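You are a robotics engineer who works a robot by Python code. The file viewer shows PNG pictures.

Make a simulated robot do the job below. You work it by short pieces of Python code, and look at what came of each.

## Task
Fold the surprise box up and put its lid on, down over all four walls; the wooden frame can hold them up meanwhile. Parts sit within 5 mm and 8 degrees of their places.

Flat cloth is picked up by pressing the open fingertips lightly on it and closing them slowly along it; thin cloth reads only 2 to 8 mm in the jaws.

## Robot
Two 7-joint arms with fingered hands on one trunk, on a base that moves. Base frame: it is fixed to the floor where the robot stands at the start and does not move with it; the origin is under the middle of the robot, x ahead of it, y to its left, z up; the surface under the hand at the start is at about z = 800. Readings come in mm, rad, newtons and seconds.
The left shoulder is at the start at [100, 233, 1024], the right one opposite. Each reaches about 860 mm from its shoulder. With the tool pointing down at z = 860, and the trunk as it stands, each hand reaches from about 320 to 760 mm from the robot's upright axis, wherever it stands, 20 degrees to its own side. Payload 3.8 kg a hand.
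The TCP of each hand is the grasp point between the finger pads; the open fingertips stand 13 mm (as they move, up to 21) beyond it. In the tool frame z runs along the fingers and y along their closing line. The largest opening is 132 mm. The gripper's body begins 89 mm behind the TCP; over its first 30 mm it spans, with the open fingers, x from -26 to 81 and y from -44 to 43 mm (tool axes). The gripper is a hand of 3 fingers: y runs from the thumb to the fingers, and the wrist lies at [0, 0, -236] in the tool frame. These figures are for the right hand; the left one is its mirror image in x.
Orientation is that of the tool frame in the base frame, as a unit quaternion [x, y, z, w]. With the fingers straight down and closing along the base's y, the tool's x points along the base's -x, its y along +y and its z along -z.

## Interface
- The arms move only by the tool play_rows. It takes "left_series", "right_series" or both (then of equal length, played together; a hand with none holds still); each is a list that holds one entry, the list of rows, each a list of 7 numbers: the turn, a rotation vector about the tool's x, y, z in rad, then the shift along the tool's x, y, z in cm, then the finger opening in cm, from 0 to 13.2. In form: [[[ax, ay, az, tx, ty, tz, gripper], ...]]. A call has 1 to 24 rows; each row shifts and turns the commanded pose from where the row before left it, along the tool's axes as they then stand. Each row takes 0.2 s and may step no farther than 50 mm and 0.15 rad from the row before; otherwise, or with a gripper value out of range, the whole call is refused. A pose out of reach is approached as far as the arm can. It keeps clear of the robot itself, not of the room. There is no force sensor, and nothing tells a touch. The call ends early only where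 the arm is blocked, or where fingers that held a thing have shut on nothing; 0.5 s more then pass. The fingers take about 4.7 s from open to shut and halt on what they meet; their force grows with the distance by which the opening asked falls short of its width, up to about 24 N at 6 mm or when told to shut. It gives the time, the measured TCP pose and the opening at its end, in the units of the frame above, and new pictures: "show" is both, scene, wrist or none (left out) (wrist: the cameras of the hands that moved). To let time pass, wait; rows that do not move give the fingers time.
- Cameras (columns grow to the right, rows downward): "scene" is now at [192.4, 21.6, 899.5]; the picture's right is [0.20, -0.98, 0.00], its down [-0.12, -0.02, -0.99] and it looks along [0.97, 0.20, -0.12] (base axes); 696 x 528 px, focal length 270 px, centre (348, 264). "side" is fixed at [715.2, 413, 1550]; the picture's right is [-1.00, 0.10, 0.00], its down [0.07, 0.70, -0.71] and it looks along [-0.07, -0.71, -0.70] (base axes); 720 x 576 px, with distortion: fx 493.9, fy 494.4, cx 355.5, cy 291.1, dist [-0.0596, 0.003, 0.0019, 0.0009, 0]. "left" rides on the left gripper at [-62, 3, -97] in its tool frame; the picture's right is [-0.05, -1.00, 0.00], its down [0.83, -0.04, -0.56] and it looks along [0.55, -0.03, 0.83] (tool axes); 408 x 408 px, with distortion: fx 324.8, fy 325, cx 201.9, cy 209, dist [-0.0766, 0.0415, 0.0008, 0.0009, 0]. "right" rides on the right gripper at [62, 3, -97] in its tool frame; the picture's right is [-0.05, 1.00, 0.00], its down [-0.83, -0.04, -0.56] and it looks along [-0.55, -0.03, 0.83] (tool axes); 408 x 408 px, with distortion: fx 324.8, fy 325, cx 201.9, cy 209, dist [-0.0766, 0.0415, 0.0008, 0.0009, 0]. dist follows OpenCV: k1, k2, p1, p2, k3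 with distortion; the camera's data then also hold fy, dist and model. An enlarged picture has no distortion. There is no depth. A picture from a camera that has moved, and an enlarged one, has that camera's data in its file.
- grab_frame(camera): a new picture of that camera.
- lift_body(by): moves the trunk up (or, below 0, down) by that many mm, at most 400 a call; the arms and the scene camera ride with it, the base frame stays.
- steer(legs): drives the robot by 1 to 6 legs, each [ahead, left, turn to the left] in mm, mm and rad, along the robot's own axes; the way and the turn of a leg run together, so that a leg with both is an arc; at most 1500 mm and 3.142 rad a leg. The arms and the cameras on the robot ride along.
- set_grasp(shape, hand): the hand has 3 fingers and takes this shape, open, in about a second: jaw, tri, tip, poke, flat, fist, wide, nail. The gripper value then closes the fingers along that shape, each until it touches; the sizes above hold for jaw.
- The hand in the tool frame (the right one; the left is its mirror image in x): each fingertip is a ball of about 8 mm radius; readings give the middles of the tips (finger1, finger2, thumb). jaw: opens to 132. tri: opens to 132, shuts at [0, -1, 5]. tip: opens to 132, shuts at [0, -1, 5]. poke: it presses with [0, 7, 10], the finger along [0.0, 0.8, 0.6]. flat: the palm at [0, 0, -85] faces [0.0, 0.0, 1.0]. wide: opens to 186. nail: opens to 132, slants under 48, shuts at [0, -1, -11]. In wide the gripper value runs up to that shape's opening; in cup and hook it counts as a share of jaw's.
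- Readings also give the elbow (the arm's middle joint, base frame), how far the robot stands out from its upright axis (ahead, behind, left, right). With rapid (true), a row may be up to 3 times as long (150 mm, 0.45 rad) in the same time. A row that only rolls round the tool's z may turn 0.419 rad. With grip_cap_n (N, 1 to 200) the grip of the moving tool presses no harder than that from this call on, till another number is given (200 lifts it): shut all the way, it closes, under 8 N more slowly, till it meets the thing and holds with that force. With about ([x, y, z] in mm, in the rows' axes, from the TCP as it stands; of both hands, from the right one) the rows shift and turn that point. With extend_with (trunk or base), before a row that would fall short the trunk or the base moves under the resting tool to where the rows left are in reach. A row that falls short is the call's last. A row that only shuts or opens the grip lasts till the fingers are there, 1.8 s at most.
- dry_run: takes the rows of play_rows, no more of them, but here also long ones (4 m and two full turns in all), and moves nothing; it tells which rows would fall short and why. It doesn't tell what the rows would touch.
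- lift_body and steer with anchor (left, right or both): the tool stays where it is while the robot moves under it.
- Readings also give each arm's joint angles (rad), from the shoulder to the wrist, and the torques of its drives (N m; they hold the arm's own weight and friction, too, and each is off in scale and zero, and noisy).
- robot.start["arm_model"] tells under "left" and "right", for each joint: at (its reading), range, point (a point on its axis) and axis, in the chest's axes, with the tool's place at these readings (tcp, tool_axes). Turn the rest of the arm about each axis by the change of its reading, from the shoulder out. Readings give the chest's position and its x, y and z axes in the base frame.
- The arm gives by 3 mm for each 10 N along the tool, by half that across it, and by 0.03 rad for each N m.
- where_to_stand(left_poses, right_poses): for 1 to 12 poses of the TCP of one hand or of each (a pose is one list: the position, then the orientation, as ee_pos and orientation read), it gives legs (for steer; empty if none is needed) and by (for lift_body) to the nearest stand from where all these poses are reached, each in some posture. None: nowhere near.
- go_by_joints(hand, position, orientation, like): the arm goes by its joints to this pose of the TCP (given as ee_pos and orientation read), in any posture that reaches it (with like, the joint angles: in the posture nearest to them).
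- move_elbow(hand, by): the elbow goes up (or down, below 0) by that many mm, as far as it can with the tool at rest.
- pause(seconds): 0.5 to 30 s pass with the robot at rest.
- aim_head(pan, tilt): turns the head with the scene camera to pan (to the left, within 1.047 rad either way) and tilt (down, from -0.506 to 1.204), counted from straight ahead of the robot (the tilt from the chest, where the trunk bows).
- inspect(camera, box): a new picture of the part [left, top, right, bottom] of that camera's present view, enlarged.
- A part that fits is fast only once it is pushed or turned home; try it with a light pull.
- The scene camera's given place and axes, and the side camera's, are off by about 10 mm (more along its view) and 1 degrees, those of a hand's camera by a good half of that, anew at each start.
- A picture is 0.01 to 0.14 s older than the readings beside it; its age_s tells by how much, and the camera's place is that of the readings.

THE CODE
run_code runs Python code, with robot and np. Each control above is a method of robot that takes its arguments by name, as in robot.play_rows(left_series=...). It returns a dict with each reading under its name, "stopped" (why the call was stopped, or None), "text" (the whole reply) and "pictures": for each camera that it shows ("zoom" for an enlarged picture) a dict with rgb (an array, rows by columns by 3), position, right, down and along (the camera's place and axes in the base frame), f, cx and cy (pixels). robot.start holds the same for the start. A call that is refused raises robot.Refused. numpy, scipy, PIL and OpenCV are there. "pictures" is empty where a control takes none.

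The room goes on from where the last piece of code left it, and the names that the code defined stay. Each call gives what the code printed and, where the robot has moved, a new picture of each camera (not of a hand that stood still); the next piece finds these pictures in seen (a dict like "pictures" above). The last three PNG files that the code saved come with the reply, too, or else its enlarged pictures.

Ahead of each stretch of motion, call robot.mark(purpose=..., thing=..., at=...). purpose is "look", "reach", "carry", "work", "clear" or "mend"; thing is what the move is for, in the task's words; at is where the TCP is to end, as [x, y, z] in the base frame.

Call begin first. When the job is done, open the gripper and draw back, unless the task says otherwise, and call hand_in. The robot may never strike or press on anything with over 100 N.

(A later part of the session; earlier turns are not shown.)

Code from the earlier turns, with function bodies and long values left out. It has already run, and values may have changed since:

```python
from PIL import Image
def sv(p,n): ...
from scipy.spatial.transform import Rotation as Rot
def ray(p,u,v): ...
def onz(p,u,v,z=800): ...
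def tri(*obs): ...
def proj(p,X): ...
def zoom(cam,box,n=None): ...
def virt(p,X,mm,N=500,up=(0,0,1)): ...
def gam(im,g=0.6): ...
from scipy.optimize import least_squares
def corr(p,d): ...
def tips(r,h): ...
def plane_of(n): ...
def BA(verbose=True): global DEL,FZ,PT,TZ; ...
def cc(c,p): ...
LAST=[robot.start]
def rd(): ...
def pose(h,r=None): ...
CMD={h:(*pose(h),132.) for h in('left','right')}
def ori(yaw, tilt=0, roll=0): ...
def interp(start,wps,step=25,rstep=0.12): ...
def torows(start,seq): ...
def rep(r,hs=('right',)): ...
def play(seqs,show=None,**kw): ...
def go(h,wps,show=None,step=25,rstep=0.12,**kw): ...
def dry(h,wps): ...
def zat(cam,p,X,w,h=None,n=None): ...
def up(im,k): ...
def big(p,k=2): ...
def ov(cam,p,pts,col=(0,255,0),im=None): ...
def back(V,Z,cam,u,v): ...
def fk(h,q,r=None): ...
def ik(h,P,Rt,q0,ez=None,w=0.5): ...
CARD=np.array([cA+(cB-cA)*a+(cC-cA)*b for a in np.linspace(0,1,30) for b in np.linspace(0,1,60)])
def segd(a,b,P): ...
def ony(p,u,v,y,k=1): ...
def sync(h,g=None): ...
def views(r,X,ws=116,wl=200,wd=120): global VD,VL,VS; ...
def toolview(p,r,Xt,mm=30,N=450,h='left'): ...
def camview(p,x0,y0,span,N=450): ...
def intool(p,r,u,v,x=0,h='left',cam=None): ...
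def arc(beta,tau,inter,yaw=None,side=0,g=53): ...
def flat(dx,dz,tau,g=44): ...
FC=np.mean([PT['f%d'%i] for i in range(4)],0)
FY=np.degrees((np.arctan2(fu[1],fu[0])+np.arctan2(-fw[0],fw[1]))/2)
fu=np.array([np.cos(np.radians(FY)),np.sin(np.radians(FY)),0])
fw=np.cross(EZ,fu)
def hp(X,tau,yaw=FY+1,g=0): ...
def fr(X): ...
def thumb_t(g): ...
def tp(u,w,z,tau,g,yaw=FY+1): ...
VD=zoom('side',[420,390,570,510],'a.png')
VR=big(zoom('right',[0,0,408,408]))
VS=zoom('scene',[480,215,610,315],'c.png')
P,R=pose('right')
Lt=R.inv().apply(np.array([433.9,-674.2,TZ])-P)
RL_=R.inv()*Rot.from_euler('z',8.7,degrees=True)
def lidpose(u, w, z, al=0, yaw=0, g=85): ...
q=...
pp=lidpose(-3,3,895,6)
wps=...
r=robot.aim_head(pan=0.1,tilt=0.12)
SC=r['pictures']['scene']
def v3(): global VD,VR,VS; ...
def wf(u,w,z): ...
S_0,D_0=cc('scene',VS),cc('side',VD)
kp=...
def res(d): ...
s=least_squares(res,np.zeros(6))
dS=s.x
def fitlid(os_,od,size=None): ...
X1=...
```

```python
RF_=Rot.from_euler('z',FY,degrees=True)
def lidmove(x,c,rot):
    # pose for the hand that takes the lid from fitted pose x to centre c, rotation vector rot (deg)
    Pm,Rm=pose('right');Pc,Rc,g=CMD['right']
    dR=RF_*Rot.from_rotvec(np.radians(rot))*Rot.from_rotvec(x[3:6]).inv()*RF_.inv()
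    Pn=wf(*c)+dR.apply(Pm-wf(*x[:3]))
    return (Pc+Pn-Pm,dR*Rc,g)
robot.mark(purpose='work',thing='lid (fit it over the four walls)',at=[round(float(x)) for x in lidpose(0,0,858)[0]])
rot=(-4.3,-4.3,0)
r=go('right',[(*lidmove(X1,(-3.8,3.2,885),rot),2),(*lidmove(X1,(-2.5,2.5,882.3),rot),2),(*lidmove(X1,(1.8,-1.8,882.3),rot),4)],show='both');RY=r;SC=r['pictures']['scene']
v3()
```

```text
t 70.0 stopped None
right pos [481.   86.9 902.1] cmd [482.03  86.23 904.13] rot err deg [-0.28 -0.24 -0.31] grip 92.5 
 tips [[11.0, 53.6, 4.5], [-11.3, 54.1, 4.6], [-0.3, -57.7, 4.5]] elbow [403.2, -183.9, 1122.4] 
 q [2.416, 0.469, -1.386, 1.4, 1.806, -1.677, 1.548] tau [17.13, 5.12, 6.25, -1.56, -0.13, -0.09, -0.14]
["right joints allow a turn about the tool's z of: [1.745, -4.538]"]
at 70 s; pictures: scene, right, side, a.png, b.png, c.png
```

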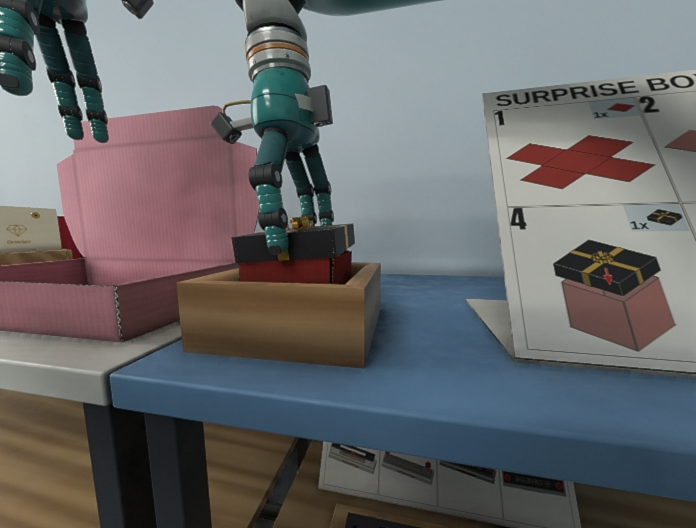

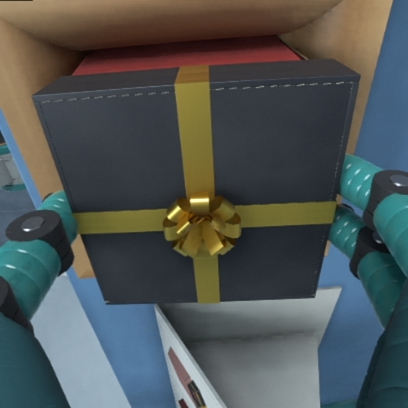

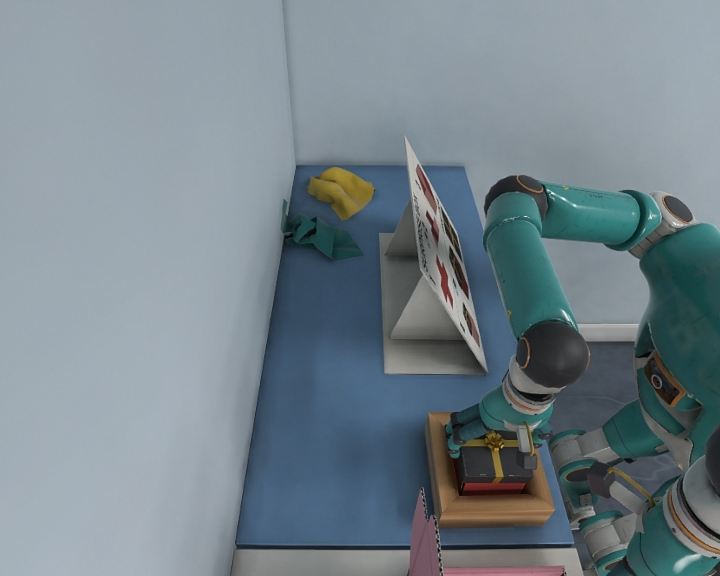

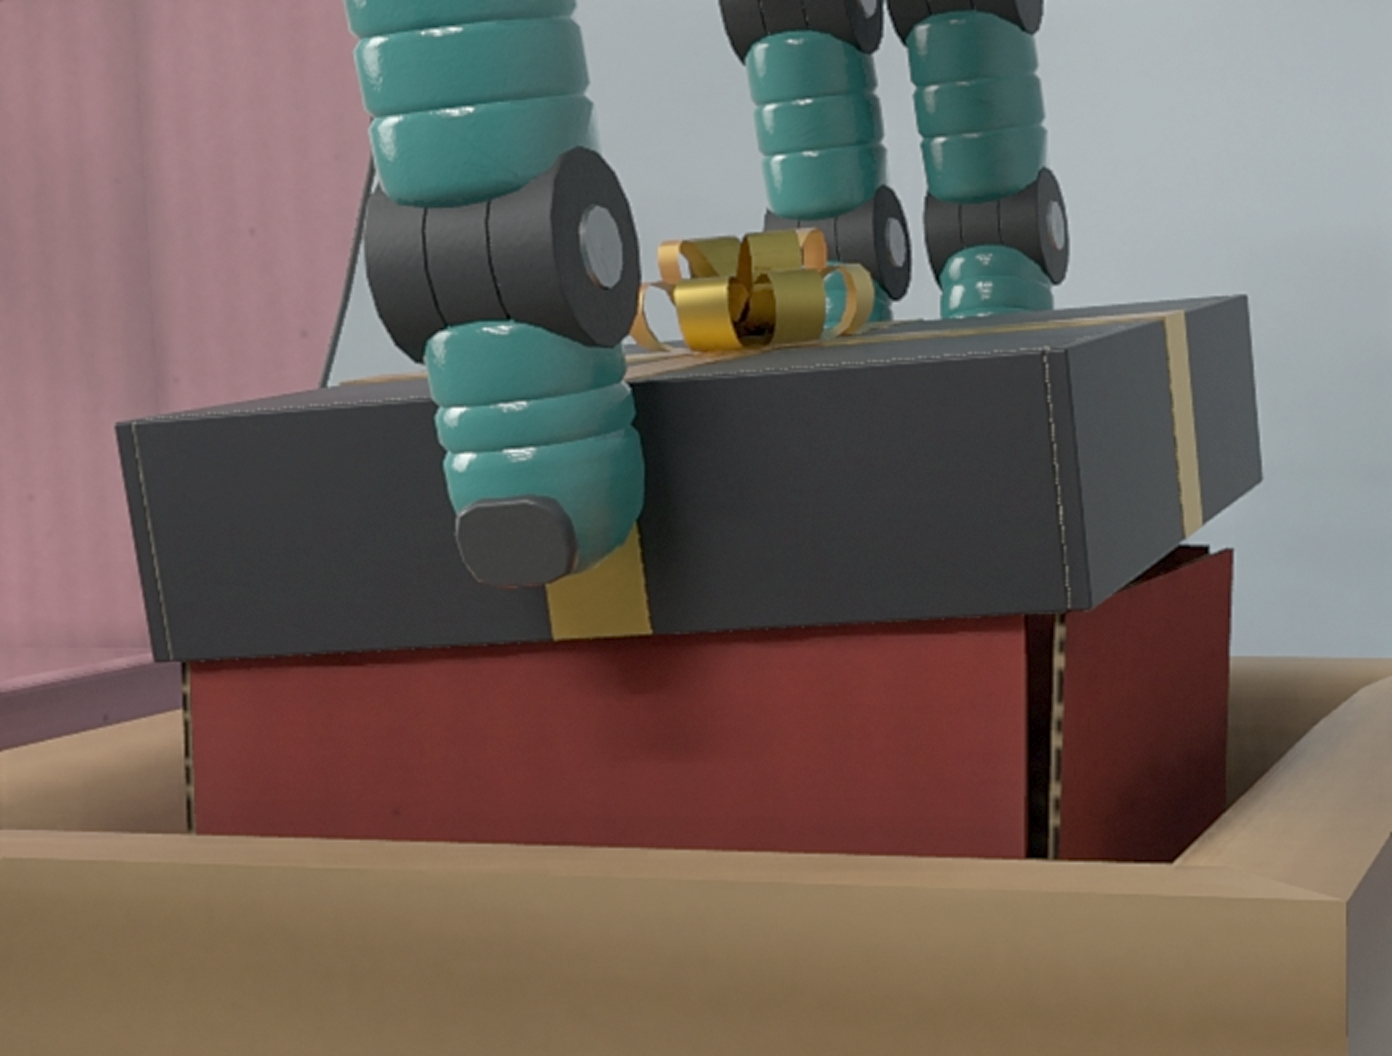

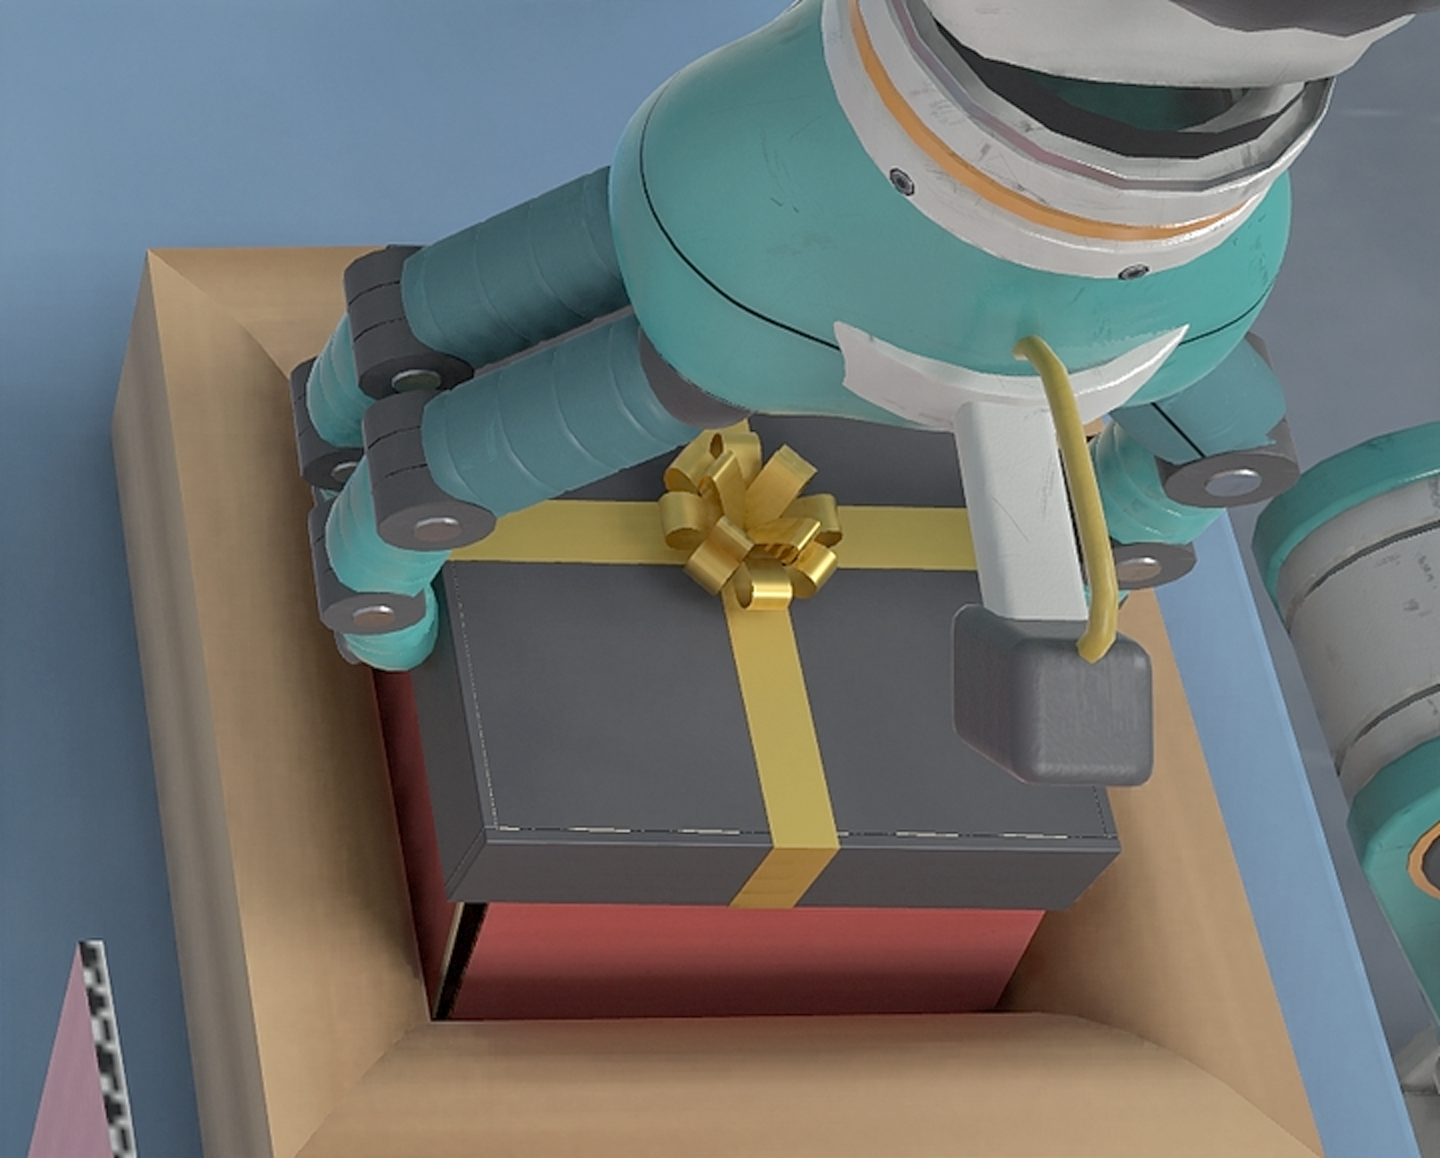

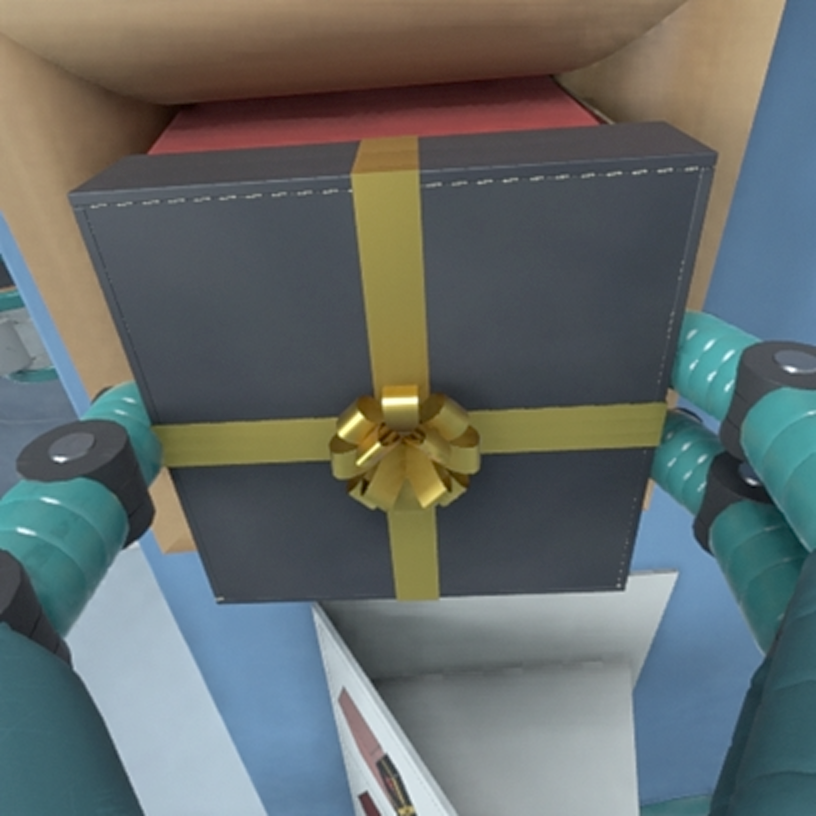

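```python
X2=fitlid([((-1,1,0),(155,661)),((-1,1,1),(116,423)),((-1,-1,0),(1089,609)),((-1,-1,1),(1064,348)),((1,-1,0),(1263,481)),((1,-1,1),(1246,295))],[((1,1,1),(486,840)),((1,1,0),(448,901)),((-1,1,1),(1120,852)),((-1,1,0),(1066,911))])
Sx=corr(cc('scene',VS),dS)
def onu(p,u_,v_,U0,ax=None):
    ax=fu if ax is None else ax;o,d=ray(p,u_,v_);return fr(o+d*(U0-(o-FC)@ax)/(d@ax))
print('LUCK now',onu(Sx,1233,549,43.8),onu(Sx,1066,616,-43.9),'before',onu(Sx,1225,548,43.6),onu(Sx,1056,617,-44.1),'frame',onu(Sx,1347,903,-80.1))
Dx=cc('side',VD)
print('LOVE edge',onu(Dx,462,903,43.6,fw),onu(Dx,437,1000,43.6,fw),'before',onu(D_0,467,890,43.6,fw),onu(D_0,437,1000,43.6,fw))
a=virt(Dx,wf(46,44,868),36,720);b=virt(D_0,wf(46,44,868),36,720)
Image.fromarray(gam(np.hstack([b['rgb'],a['rgb']]),0.6)).save('a.png')
```

```text
centre [  2.53  -2.15 881.7 ] rot deg [-3.77 -4.28  0.14] size [48.8  24.19] res [-1.46  1.12 -2.19  0.48  0.53 -0.66  0.27  0.25 -2.31  0.49 -0.92  0.29 -1.24 -1.07 -1.99 -1.92  0.1  -2.08 -0.8  -1.79]
NL inner rim [-44.14  44.33 875.13]
NR inner rim [-44.15 -49.07 881.29]
FL inner rim [ 49.2   44.78 882.11]
FR inner rim [ 49.2  -48.62 888.27]
LUCK now [ 43.8  -48.22 880.23] [-43.9  -48.24 880.3 ] before [ 43.6  -47.21 880.37] [-44.1  -47.31 880.22] frame [-80.1  -79.88 861.51]
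LOVE edge [ 46.83  43.6  873.46] [ 45.22  43.6  837.66] before [ 46.78  43.6  878.06] [ 45.22  43.6  837.66]
at 70 s; pictures: a.png
```

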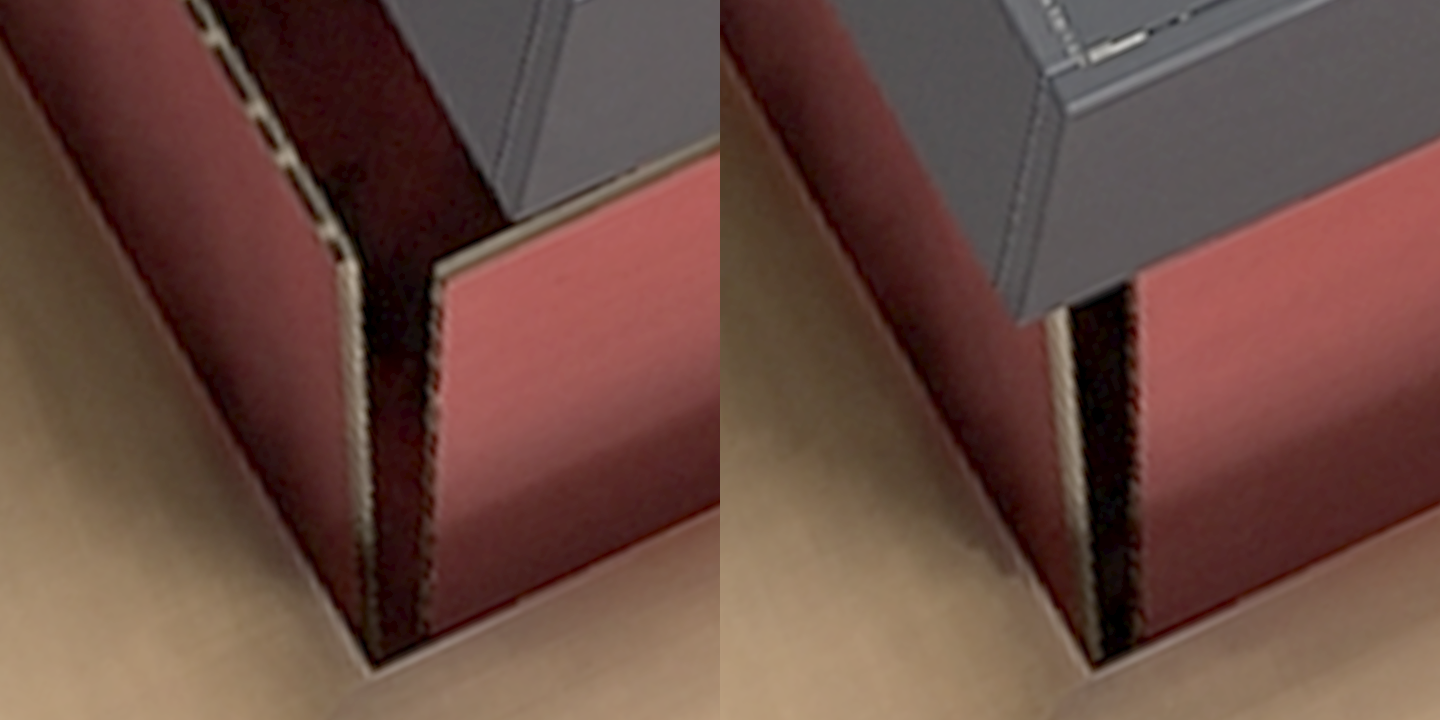

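```python
rot=(-3.6,-4.0,0.05)
r=go('right',[(*lidmove(X2,(2.6,-3.4,881.7),rot),1),(*lidmove(X2,(2.6,-3.4,871),(-3.2,-3.5,0.05)),5)],show='both');RZ=r;SC=r['pictures']['scene']
v3()
```

```text
t 71.3 stopped None
right pos [478.6  84.3 893.6] cmd [482.26  84.74 893.44] rot err deg [-0.48 -0.25 -0.47] grip 92.5 
 tips [[11.0, 53.6, 4.5], [-11.3, 54.1, 4.6], [-0.3, -57.7, 4.5]] elbow [408.4, -191.3, 1116.8] 
 q [2.393, 0.48, -1.386, 1.422, 1.799, -1.66, 1.557] tau [16.11, 5.03, 6.11, -1.57, -0.1, -0.04, -0.23]
["right joints allow a turn about the tool's z of: [1.745, -4.538]"]
at 71 s; pictures: scene, right, side, a.png, b.png, c.png
```

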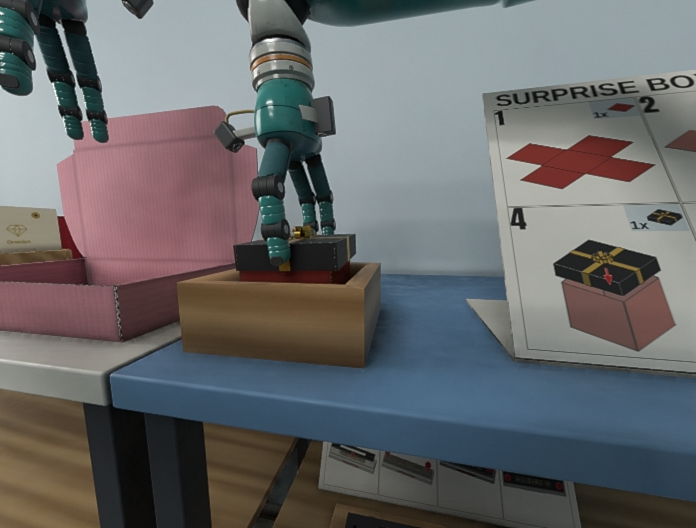

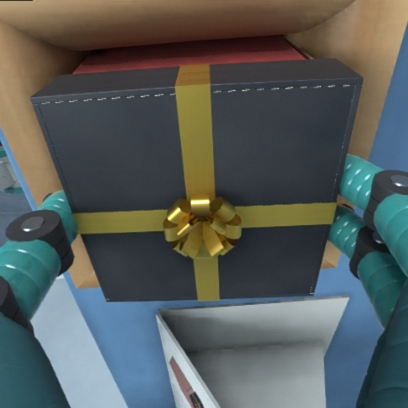

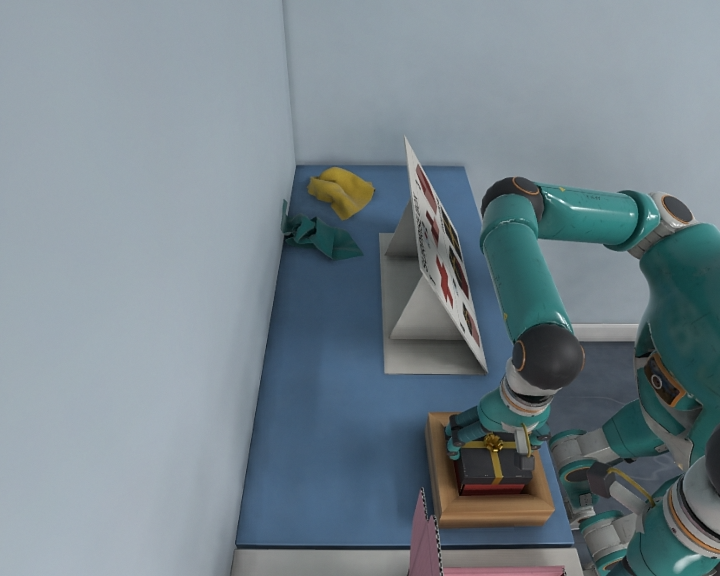

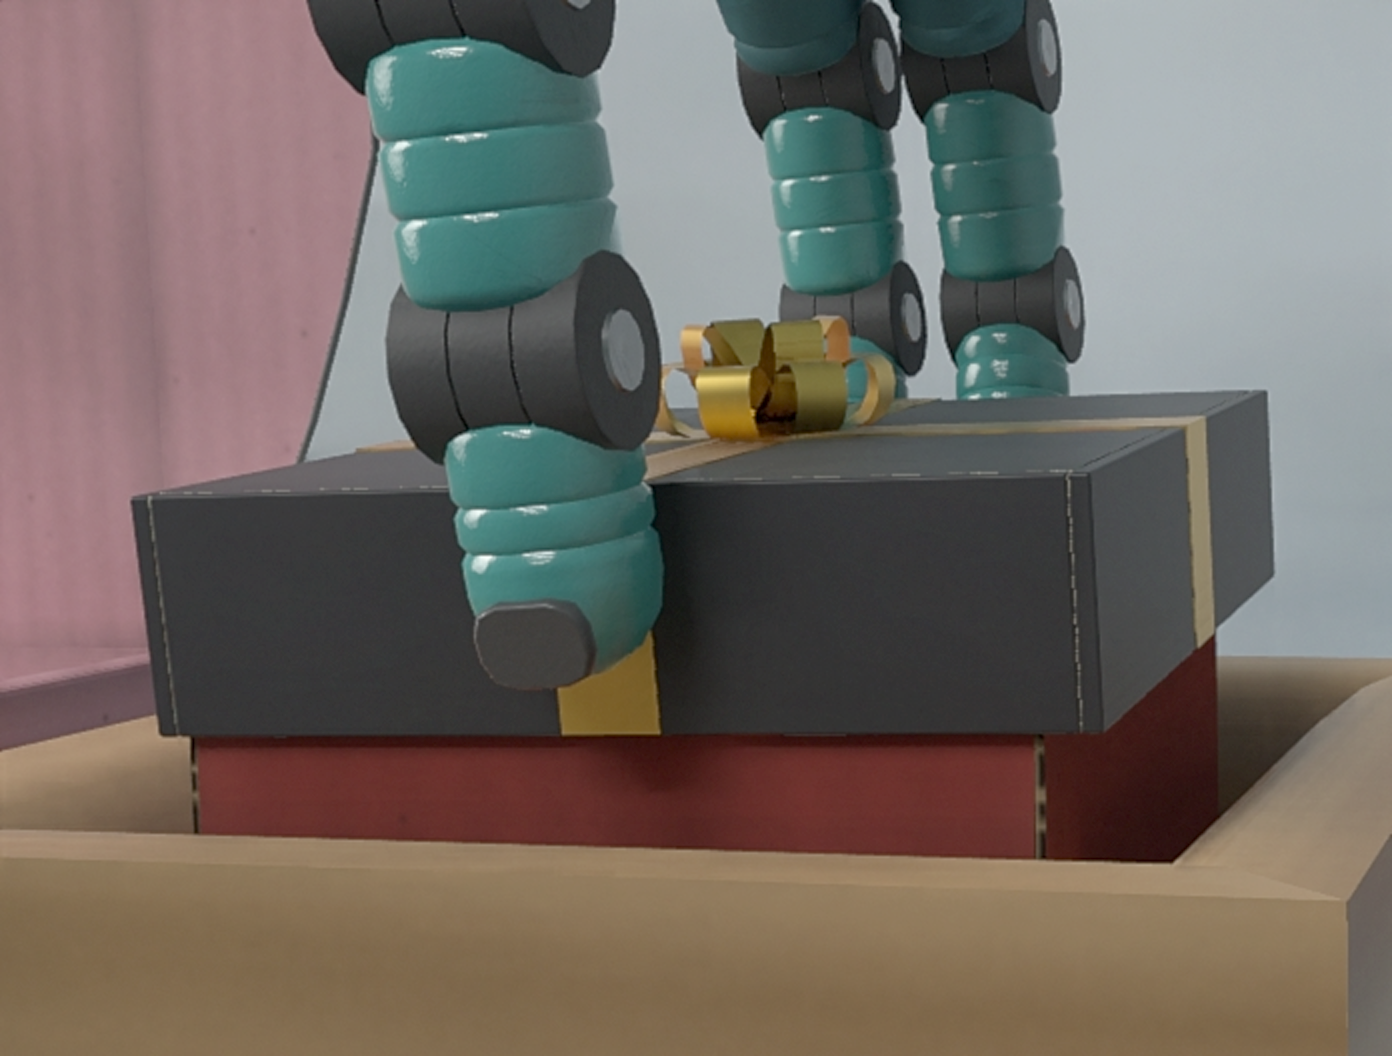

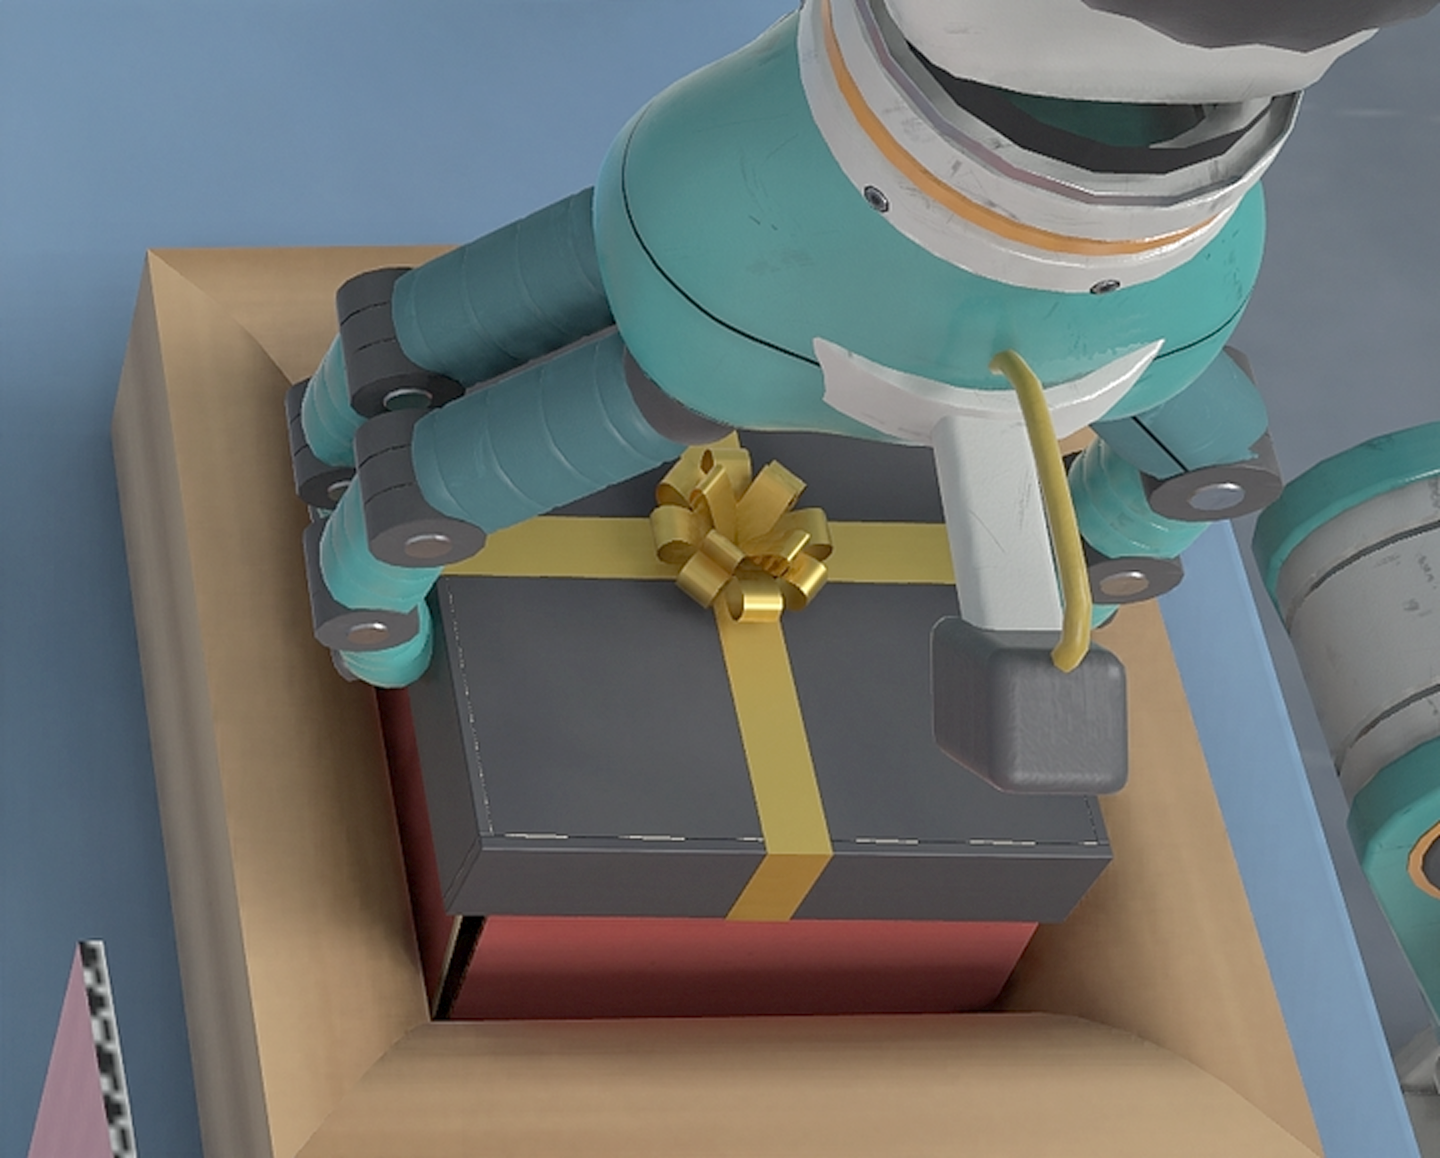

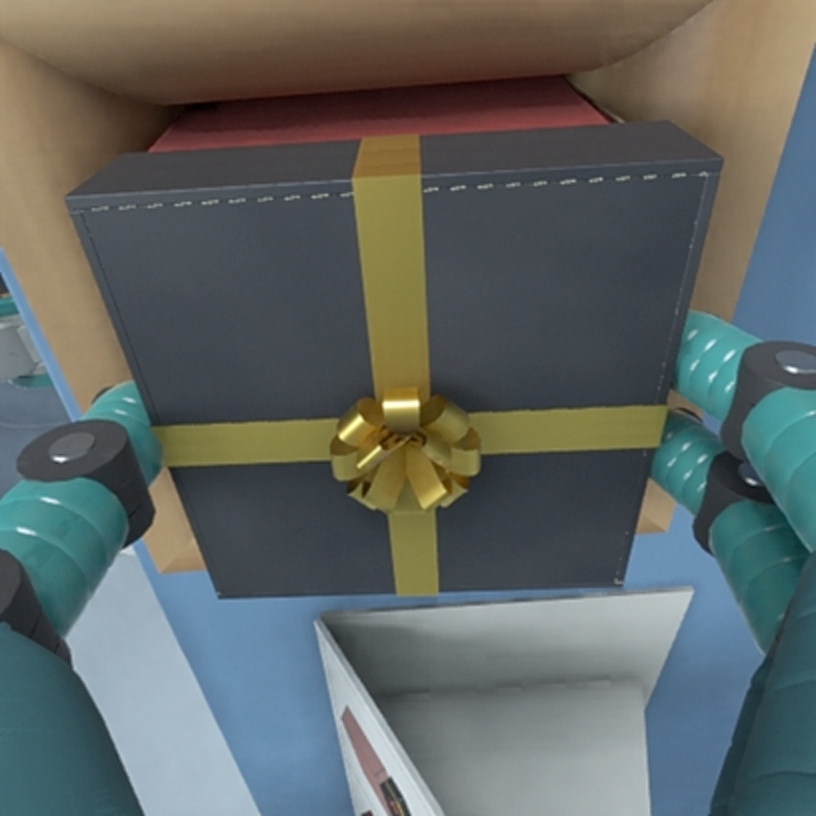

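```python
X3=fitlid([((-1,1,0),(161,735)),((-1,1,1),(132,497)),((-1,-1,0),(1103,733)),((-1,-1,1),(1089,472)),((1,-1,0),(1274,576)),((1,-1,1),(1267,391))],[((1,1,1),(482,848)),((1,1,0),(447,914)),((-1,1,1),(1113,857)),((-1,1,0),(1064,921))])
Sx=corr(cc('scene',VS),dS);Dx=cc('side',VD)
print('LUCK',onu(Sx,1216,640,43.8),onu(Sx,1218,810,43.8),onu(Sx,1044,740,-43.9),'PEACE',onu(Sx,190,740,-43.9),'LOVE',onu(Dx,459,917,43.6,fw))
```

```text
centre [  0.92  -3.72 871.87] rot deg [-1.38 -3.67  0.09] size [48.83 24.18] res [-1.49  1.   -1.55 -0.02  0.57 -1.45  0.92  0.51 -0.97  0.9  -1.37  0.32 -0.23 -1.38 -0.78 -1.58  0.07 -1.02 -1.85  0.01]
NL inner rim [-45.86  42.99 867.75]
NR inner rim [-45.78 -50.65 870.01]
FL inner rim [ 47.62  43.21 873.74]
FR inner rim [ 47.69 -50.43 876.  ]
LUCK [ 43.8  -45.9  868.44] [ 43.8  -45.98 846.15] [-43.9  -45.89 868.42] PEACE [-43.9   44.21 866.6 ] LOVE [ 46.51  43.6  868.45]
at 71 s; pictures: none, as the robot has not moved
```

```python
robot.mark(purpose='work',thing='lid (press it home over the walls)',at=[round(float(x)) for x in lidpose(0,0,858)[0]])
r=go('right',[(*lidmove(X3,(0,-0.5,865),(0,-0.5,0)),4),(*lidmove(X3,(-0.3,0,854),(0,0,0)),4)],show='both',grip_cap_n=6);R1=r;SC=r['pictures']['scene']
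print([fr(t) for t in tips(r,'right')])
v3()
```

```text
t 73.2 stopped None
right pos [481.3  87.7 876.6] cmd [482.7   87.91 875.49] rot err deg [-0.59  0.1  -0.38] grip 91.2 
 tips [[12.3, 53.6, 5.0], [-12.0, 52.7, 5.6], [-0.3, -57.7, 4.5]] elbow [414.5, -193.8, 1096.8] 
 q [2.344, 0.478, -1.372, 1.393, 1.812, -1.637, 1.52] tau [14.6, 3.73, 5.21, -1.31, -0.21, 0.27, -0.16]
["right joints allow a turn about the tool's z of: [1.571, -4.538]"]
[array([ 58.04,  13.19, 870.7 ]), array([ 56.9 , -11.11, 871.22]), array([-53.37,   1.74, 872.49])]
at 73 s; pictures: scene, right, side, a.png, b.png, c.png
```

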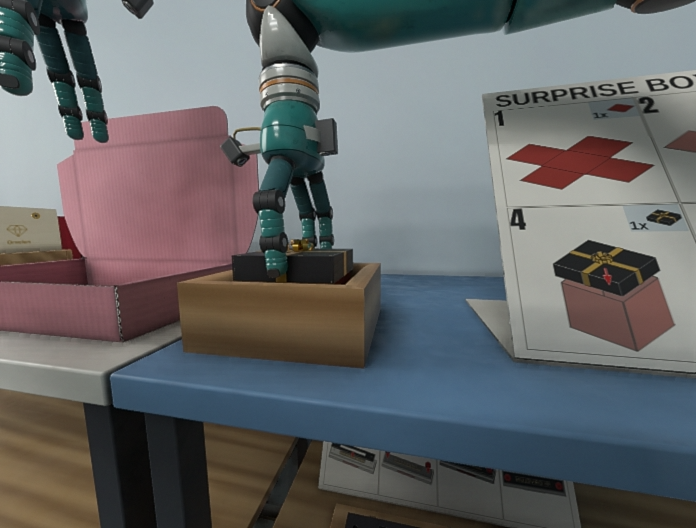

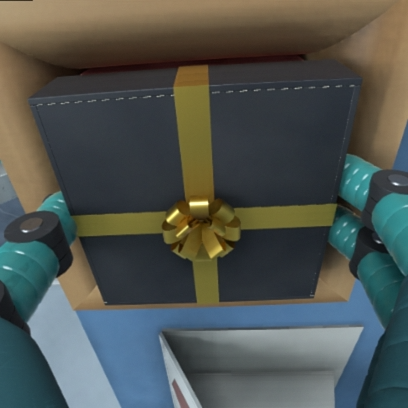

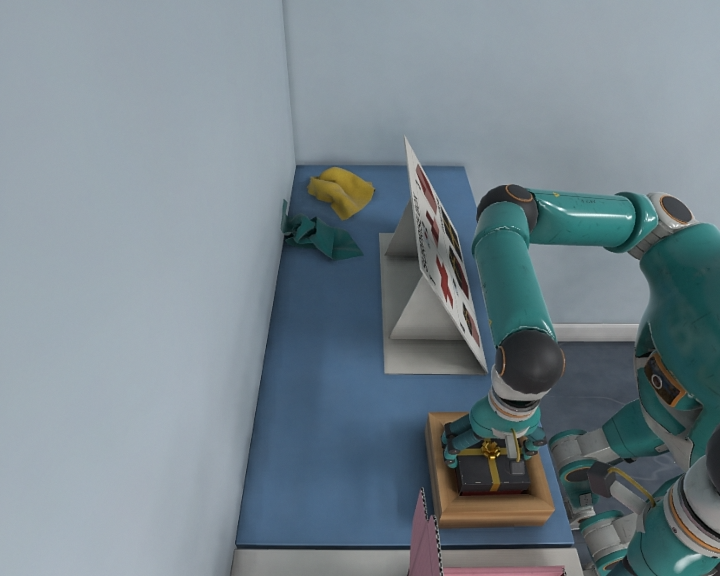

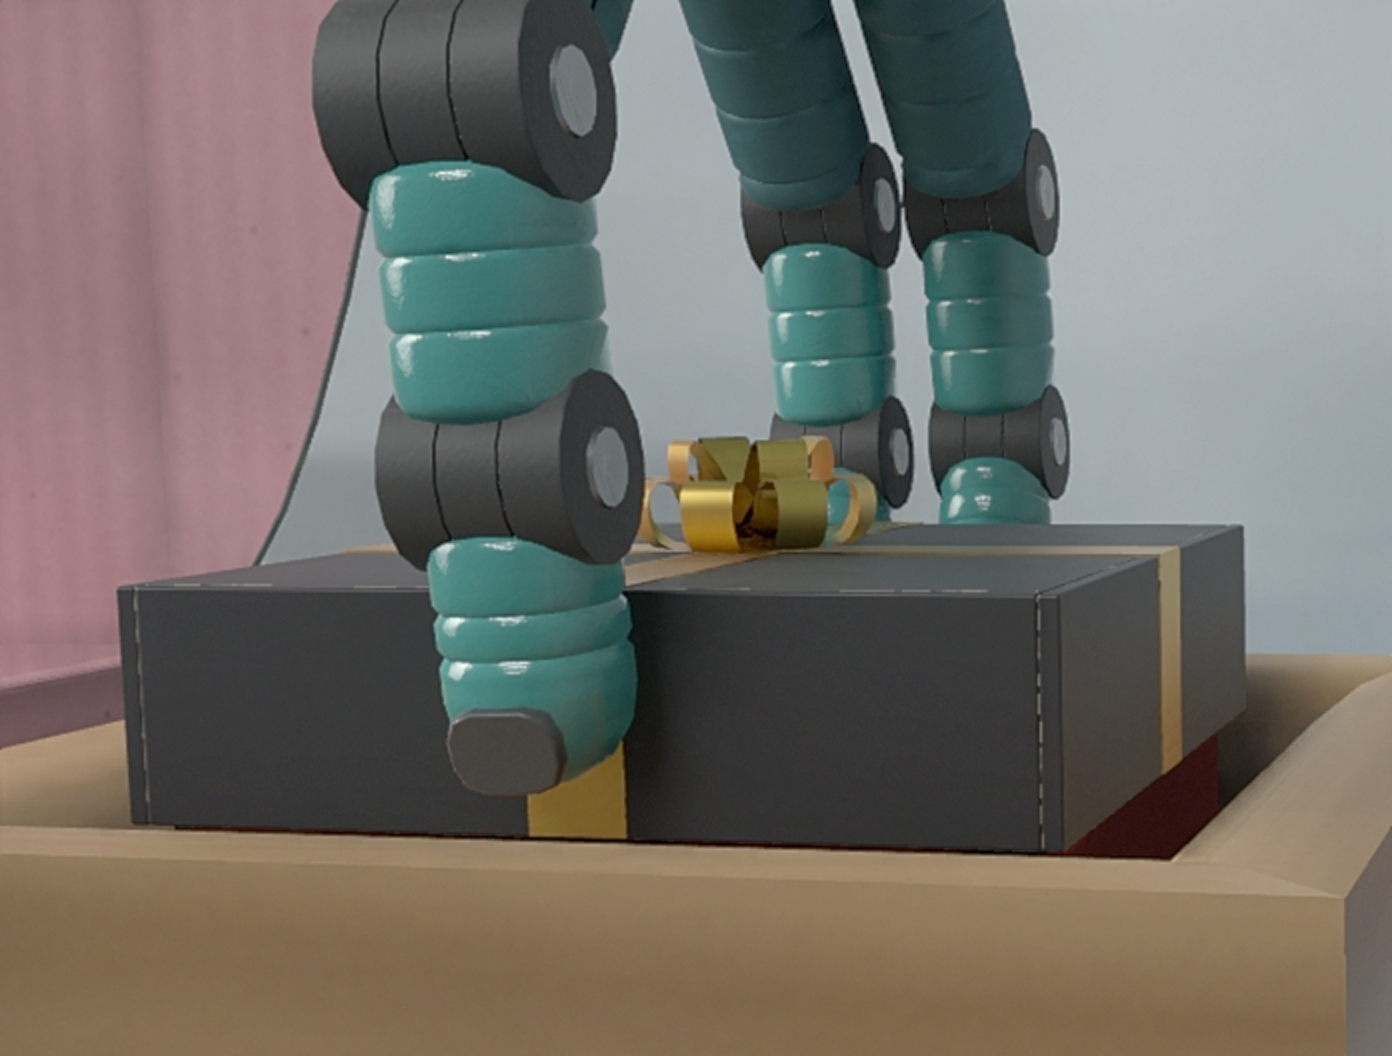

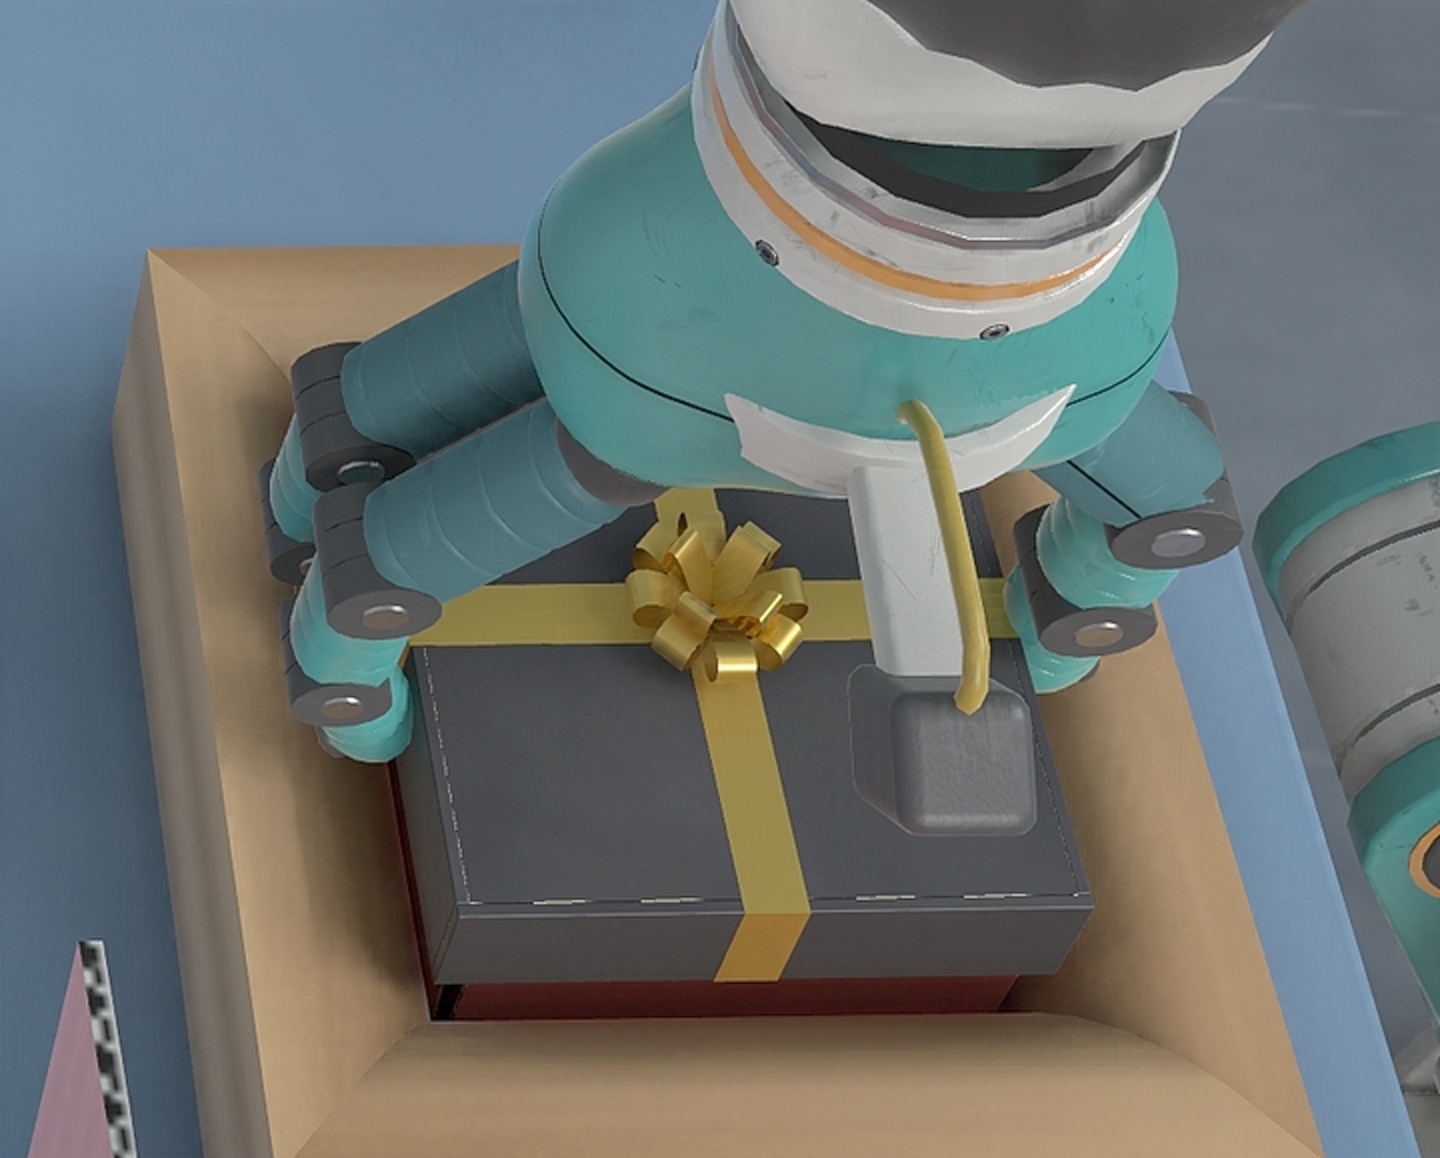

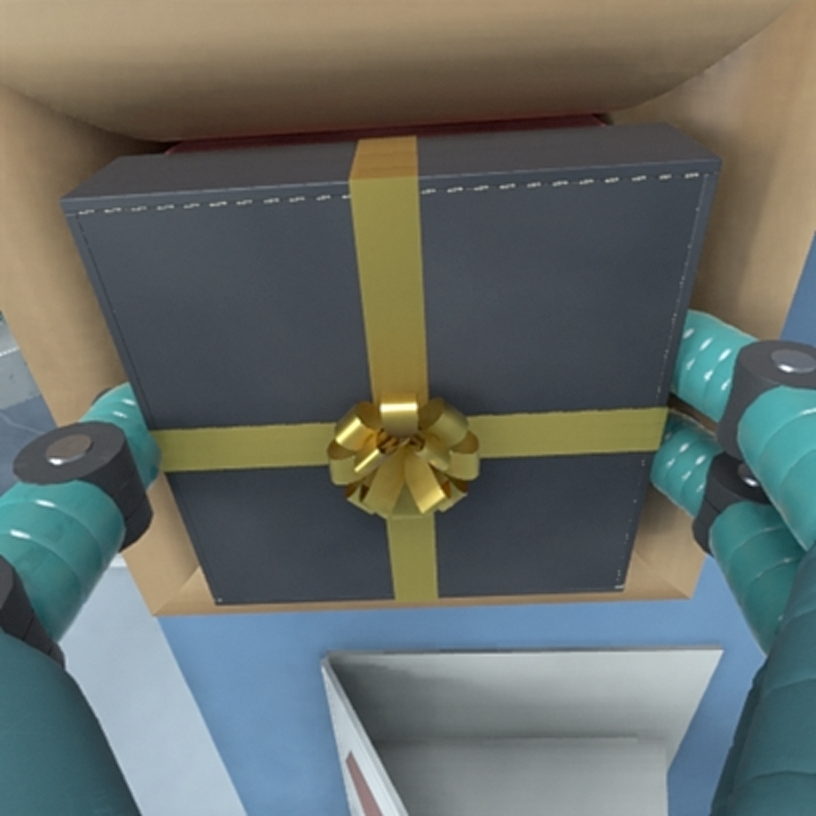

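```python
X4=fitlid([((-1,1,0),(133,823)),((-1,1,1),(118,589)),((-1,-1,0),(1063,851)),((-1,-1,1),(1059,596)),((1,-1,0),(1246,708)),((1,-1,1),(1244,526))],[((1,1,1),(462,916)),((1,1,0),(436,984)),((-1,1,1),(1093,907)),((-1,1,0),(1057,973))])
print('lid top',X4[2]+X4[7],'wall tops 880.3')
```

```text
centre [  0.93   0.21 858.29] rot deg [-0.1  -0.01  0.16] size [48.86 24.04] res [-2.12  1.67 -2.03  0.22  1.07 -0.92  0.61  0.07 -2.7   0.45 -2.28  0.91 -3.12 -1.63 -1.23 -3.24  1.5  -1.82 -1.86 -1.34]
NL inner rim [-46.06  46.94 858.2 ]
NR inner rim [-45.8  -46.78 858.36]
FL inner rim [ 47.67  47.2  858.22]
FR inner rim [ 47.92 -46.53 858.39]
lid top 882.3298681870248 wall tops 880.3
at 73 s; pictures: none, as the robot has not moved
```

```python
P0=CMD['right'][0]
robot.mark(purpose='clear',thing='lid',at=[440,40,1000])
r=go('right',[(P0+[0,0,1],None,108,3),(P0+[0,0,2],None,112,1),(P0+[-1,0,45],None,124,3),((442,40,1000),None,132,3)],show='both');R2=r;SC=r['pictures']['scene']
v3()
```

```text
t 76.8 stopped None
right pos [440.7  39.3 997.8] cmd [ 442.   40. 1000.] rot err deg [-0.03 -0.01 -0.39] grip 130.5 
 tips [[11.9, 74.0, 5.5], [-12.2, 74.6, 5.3], [-0.2, -75.0, 3.8]] elbow [390.0, -236.3, 1166.4] 
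 q [2.515, 0.653, -1.265, 1.517, 2.012, -1.803, 1.576] tau [15.08, 4.07, 6.05, -2.15, 0.09, -0.03, -0.18]
["right joints allow a turn about the tool's z of: [1.571, -4.538]"]
at 77 s; pictures: scene, right, side, a.png, b.png, c.png
```

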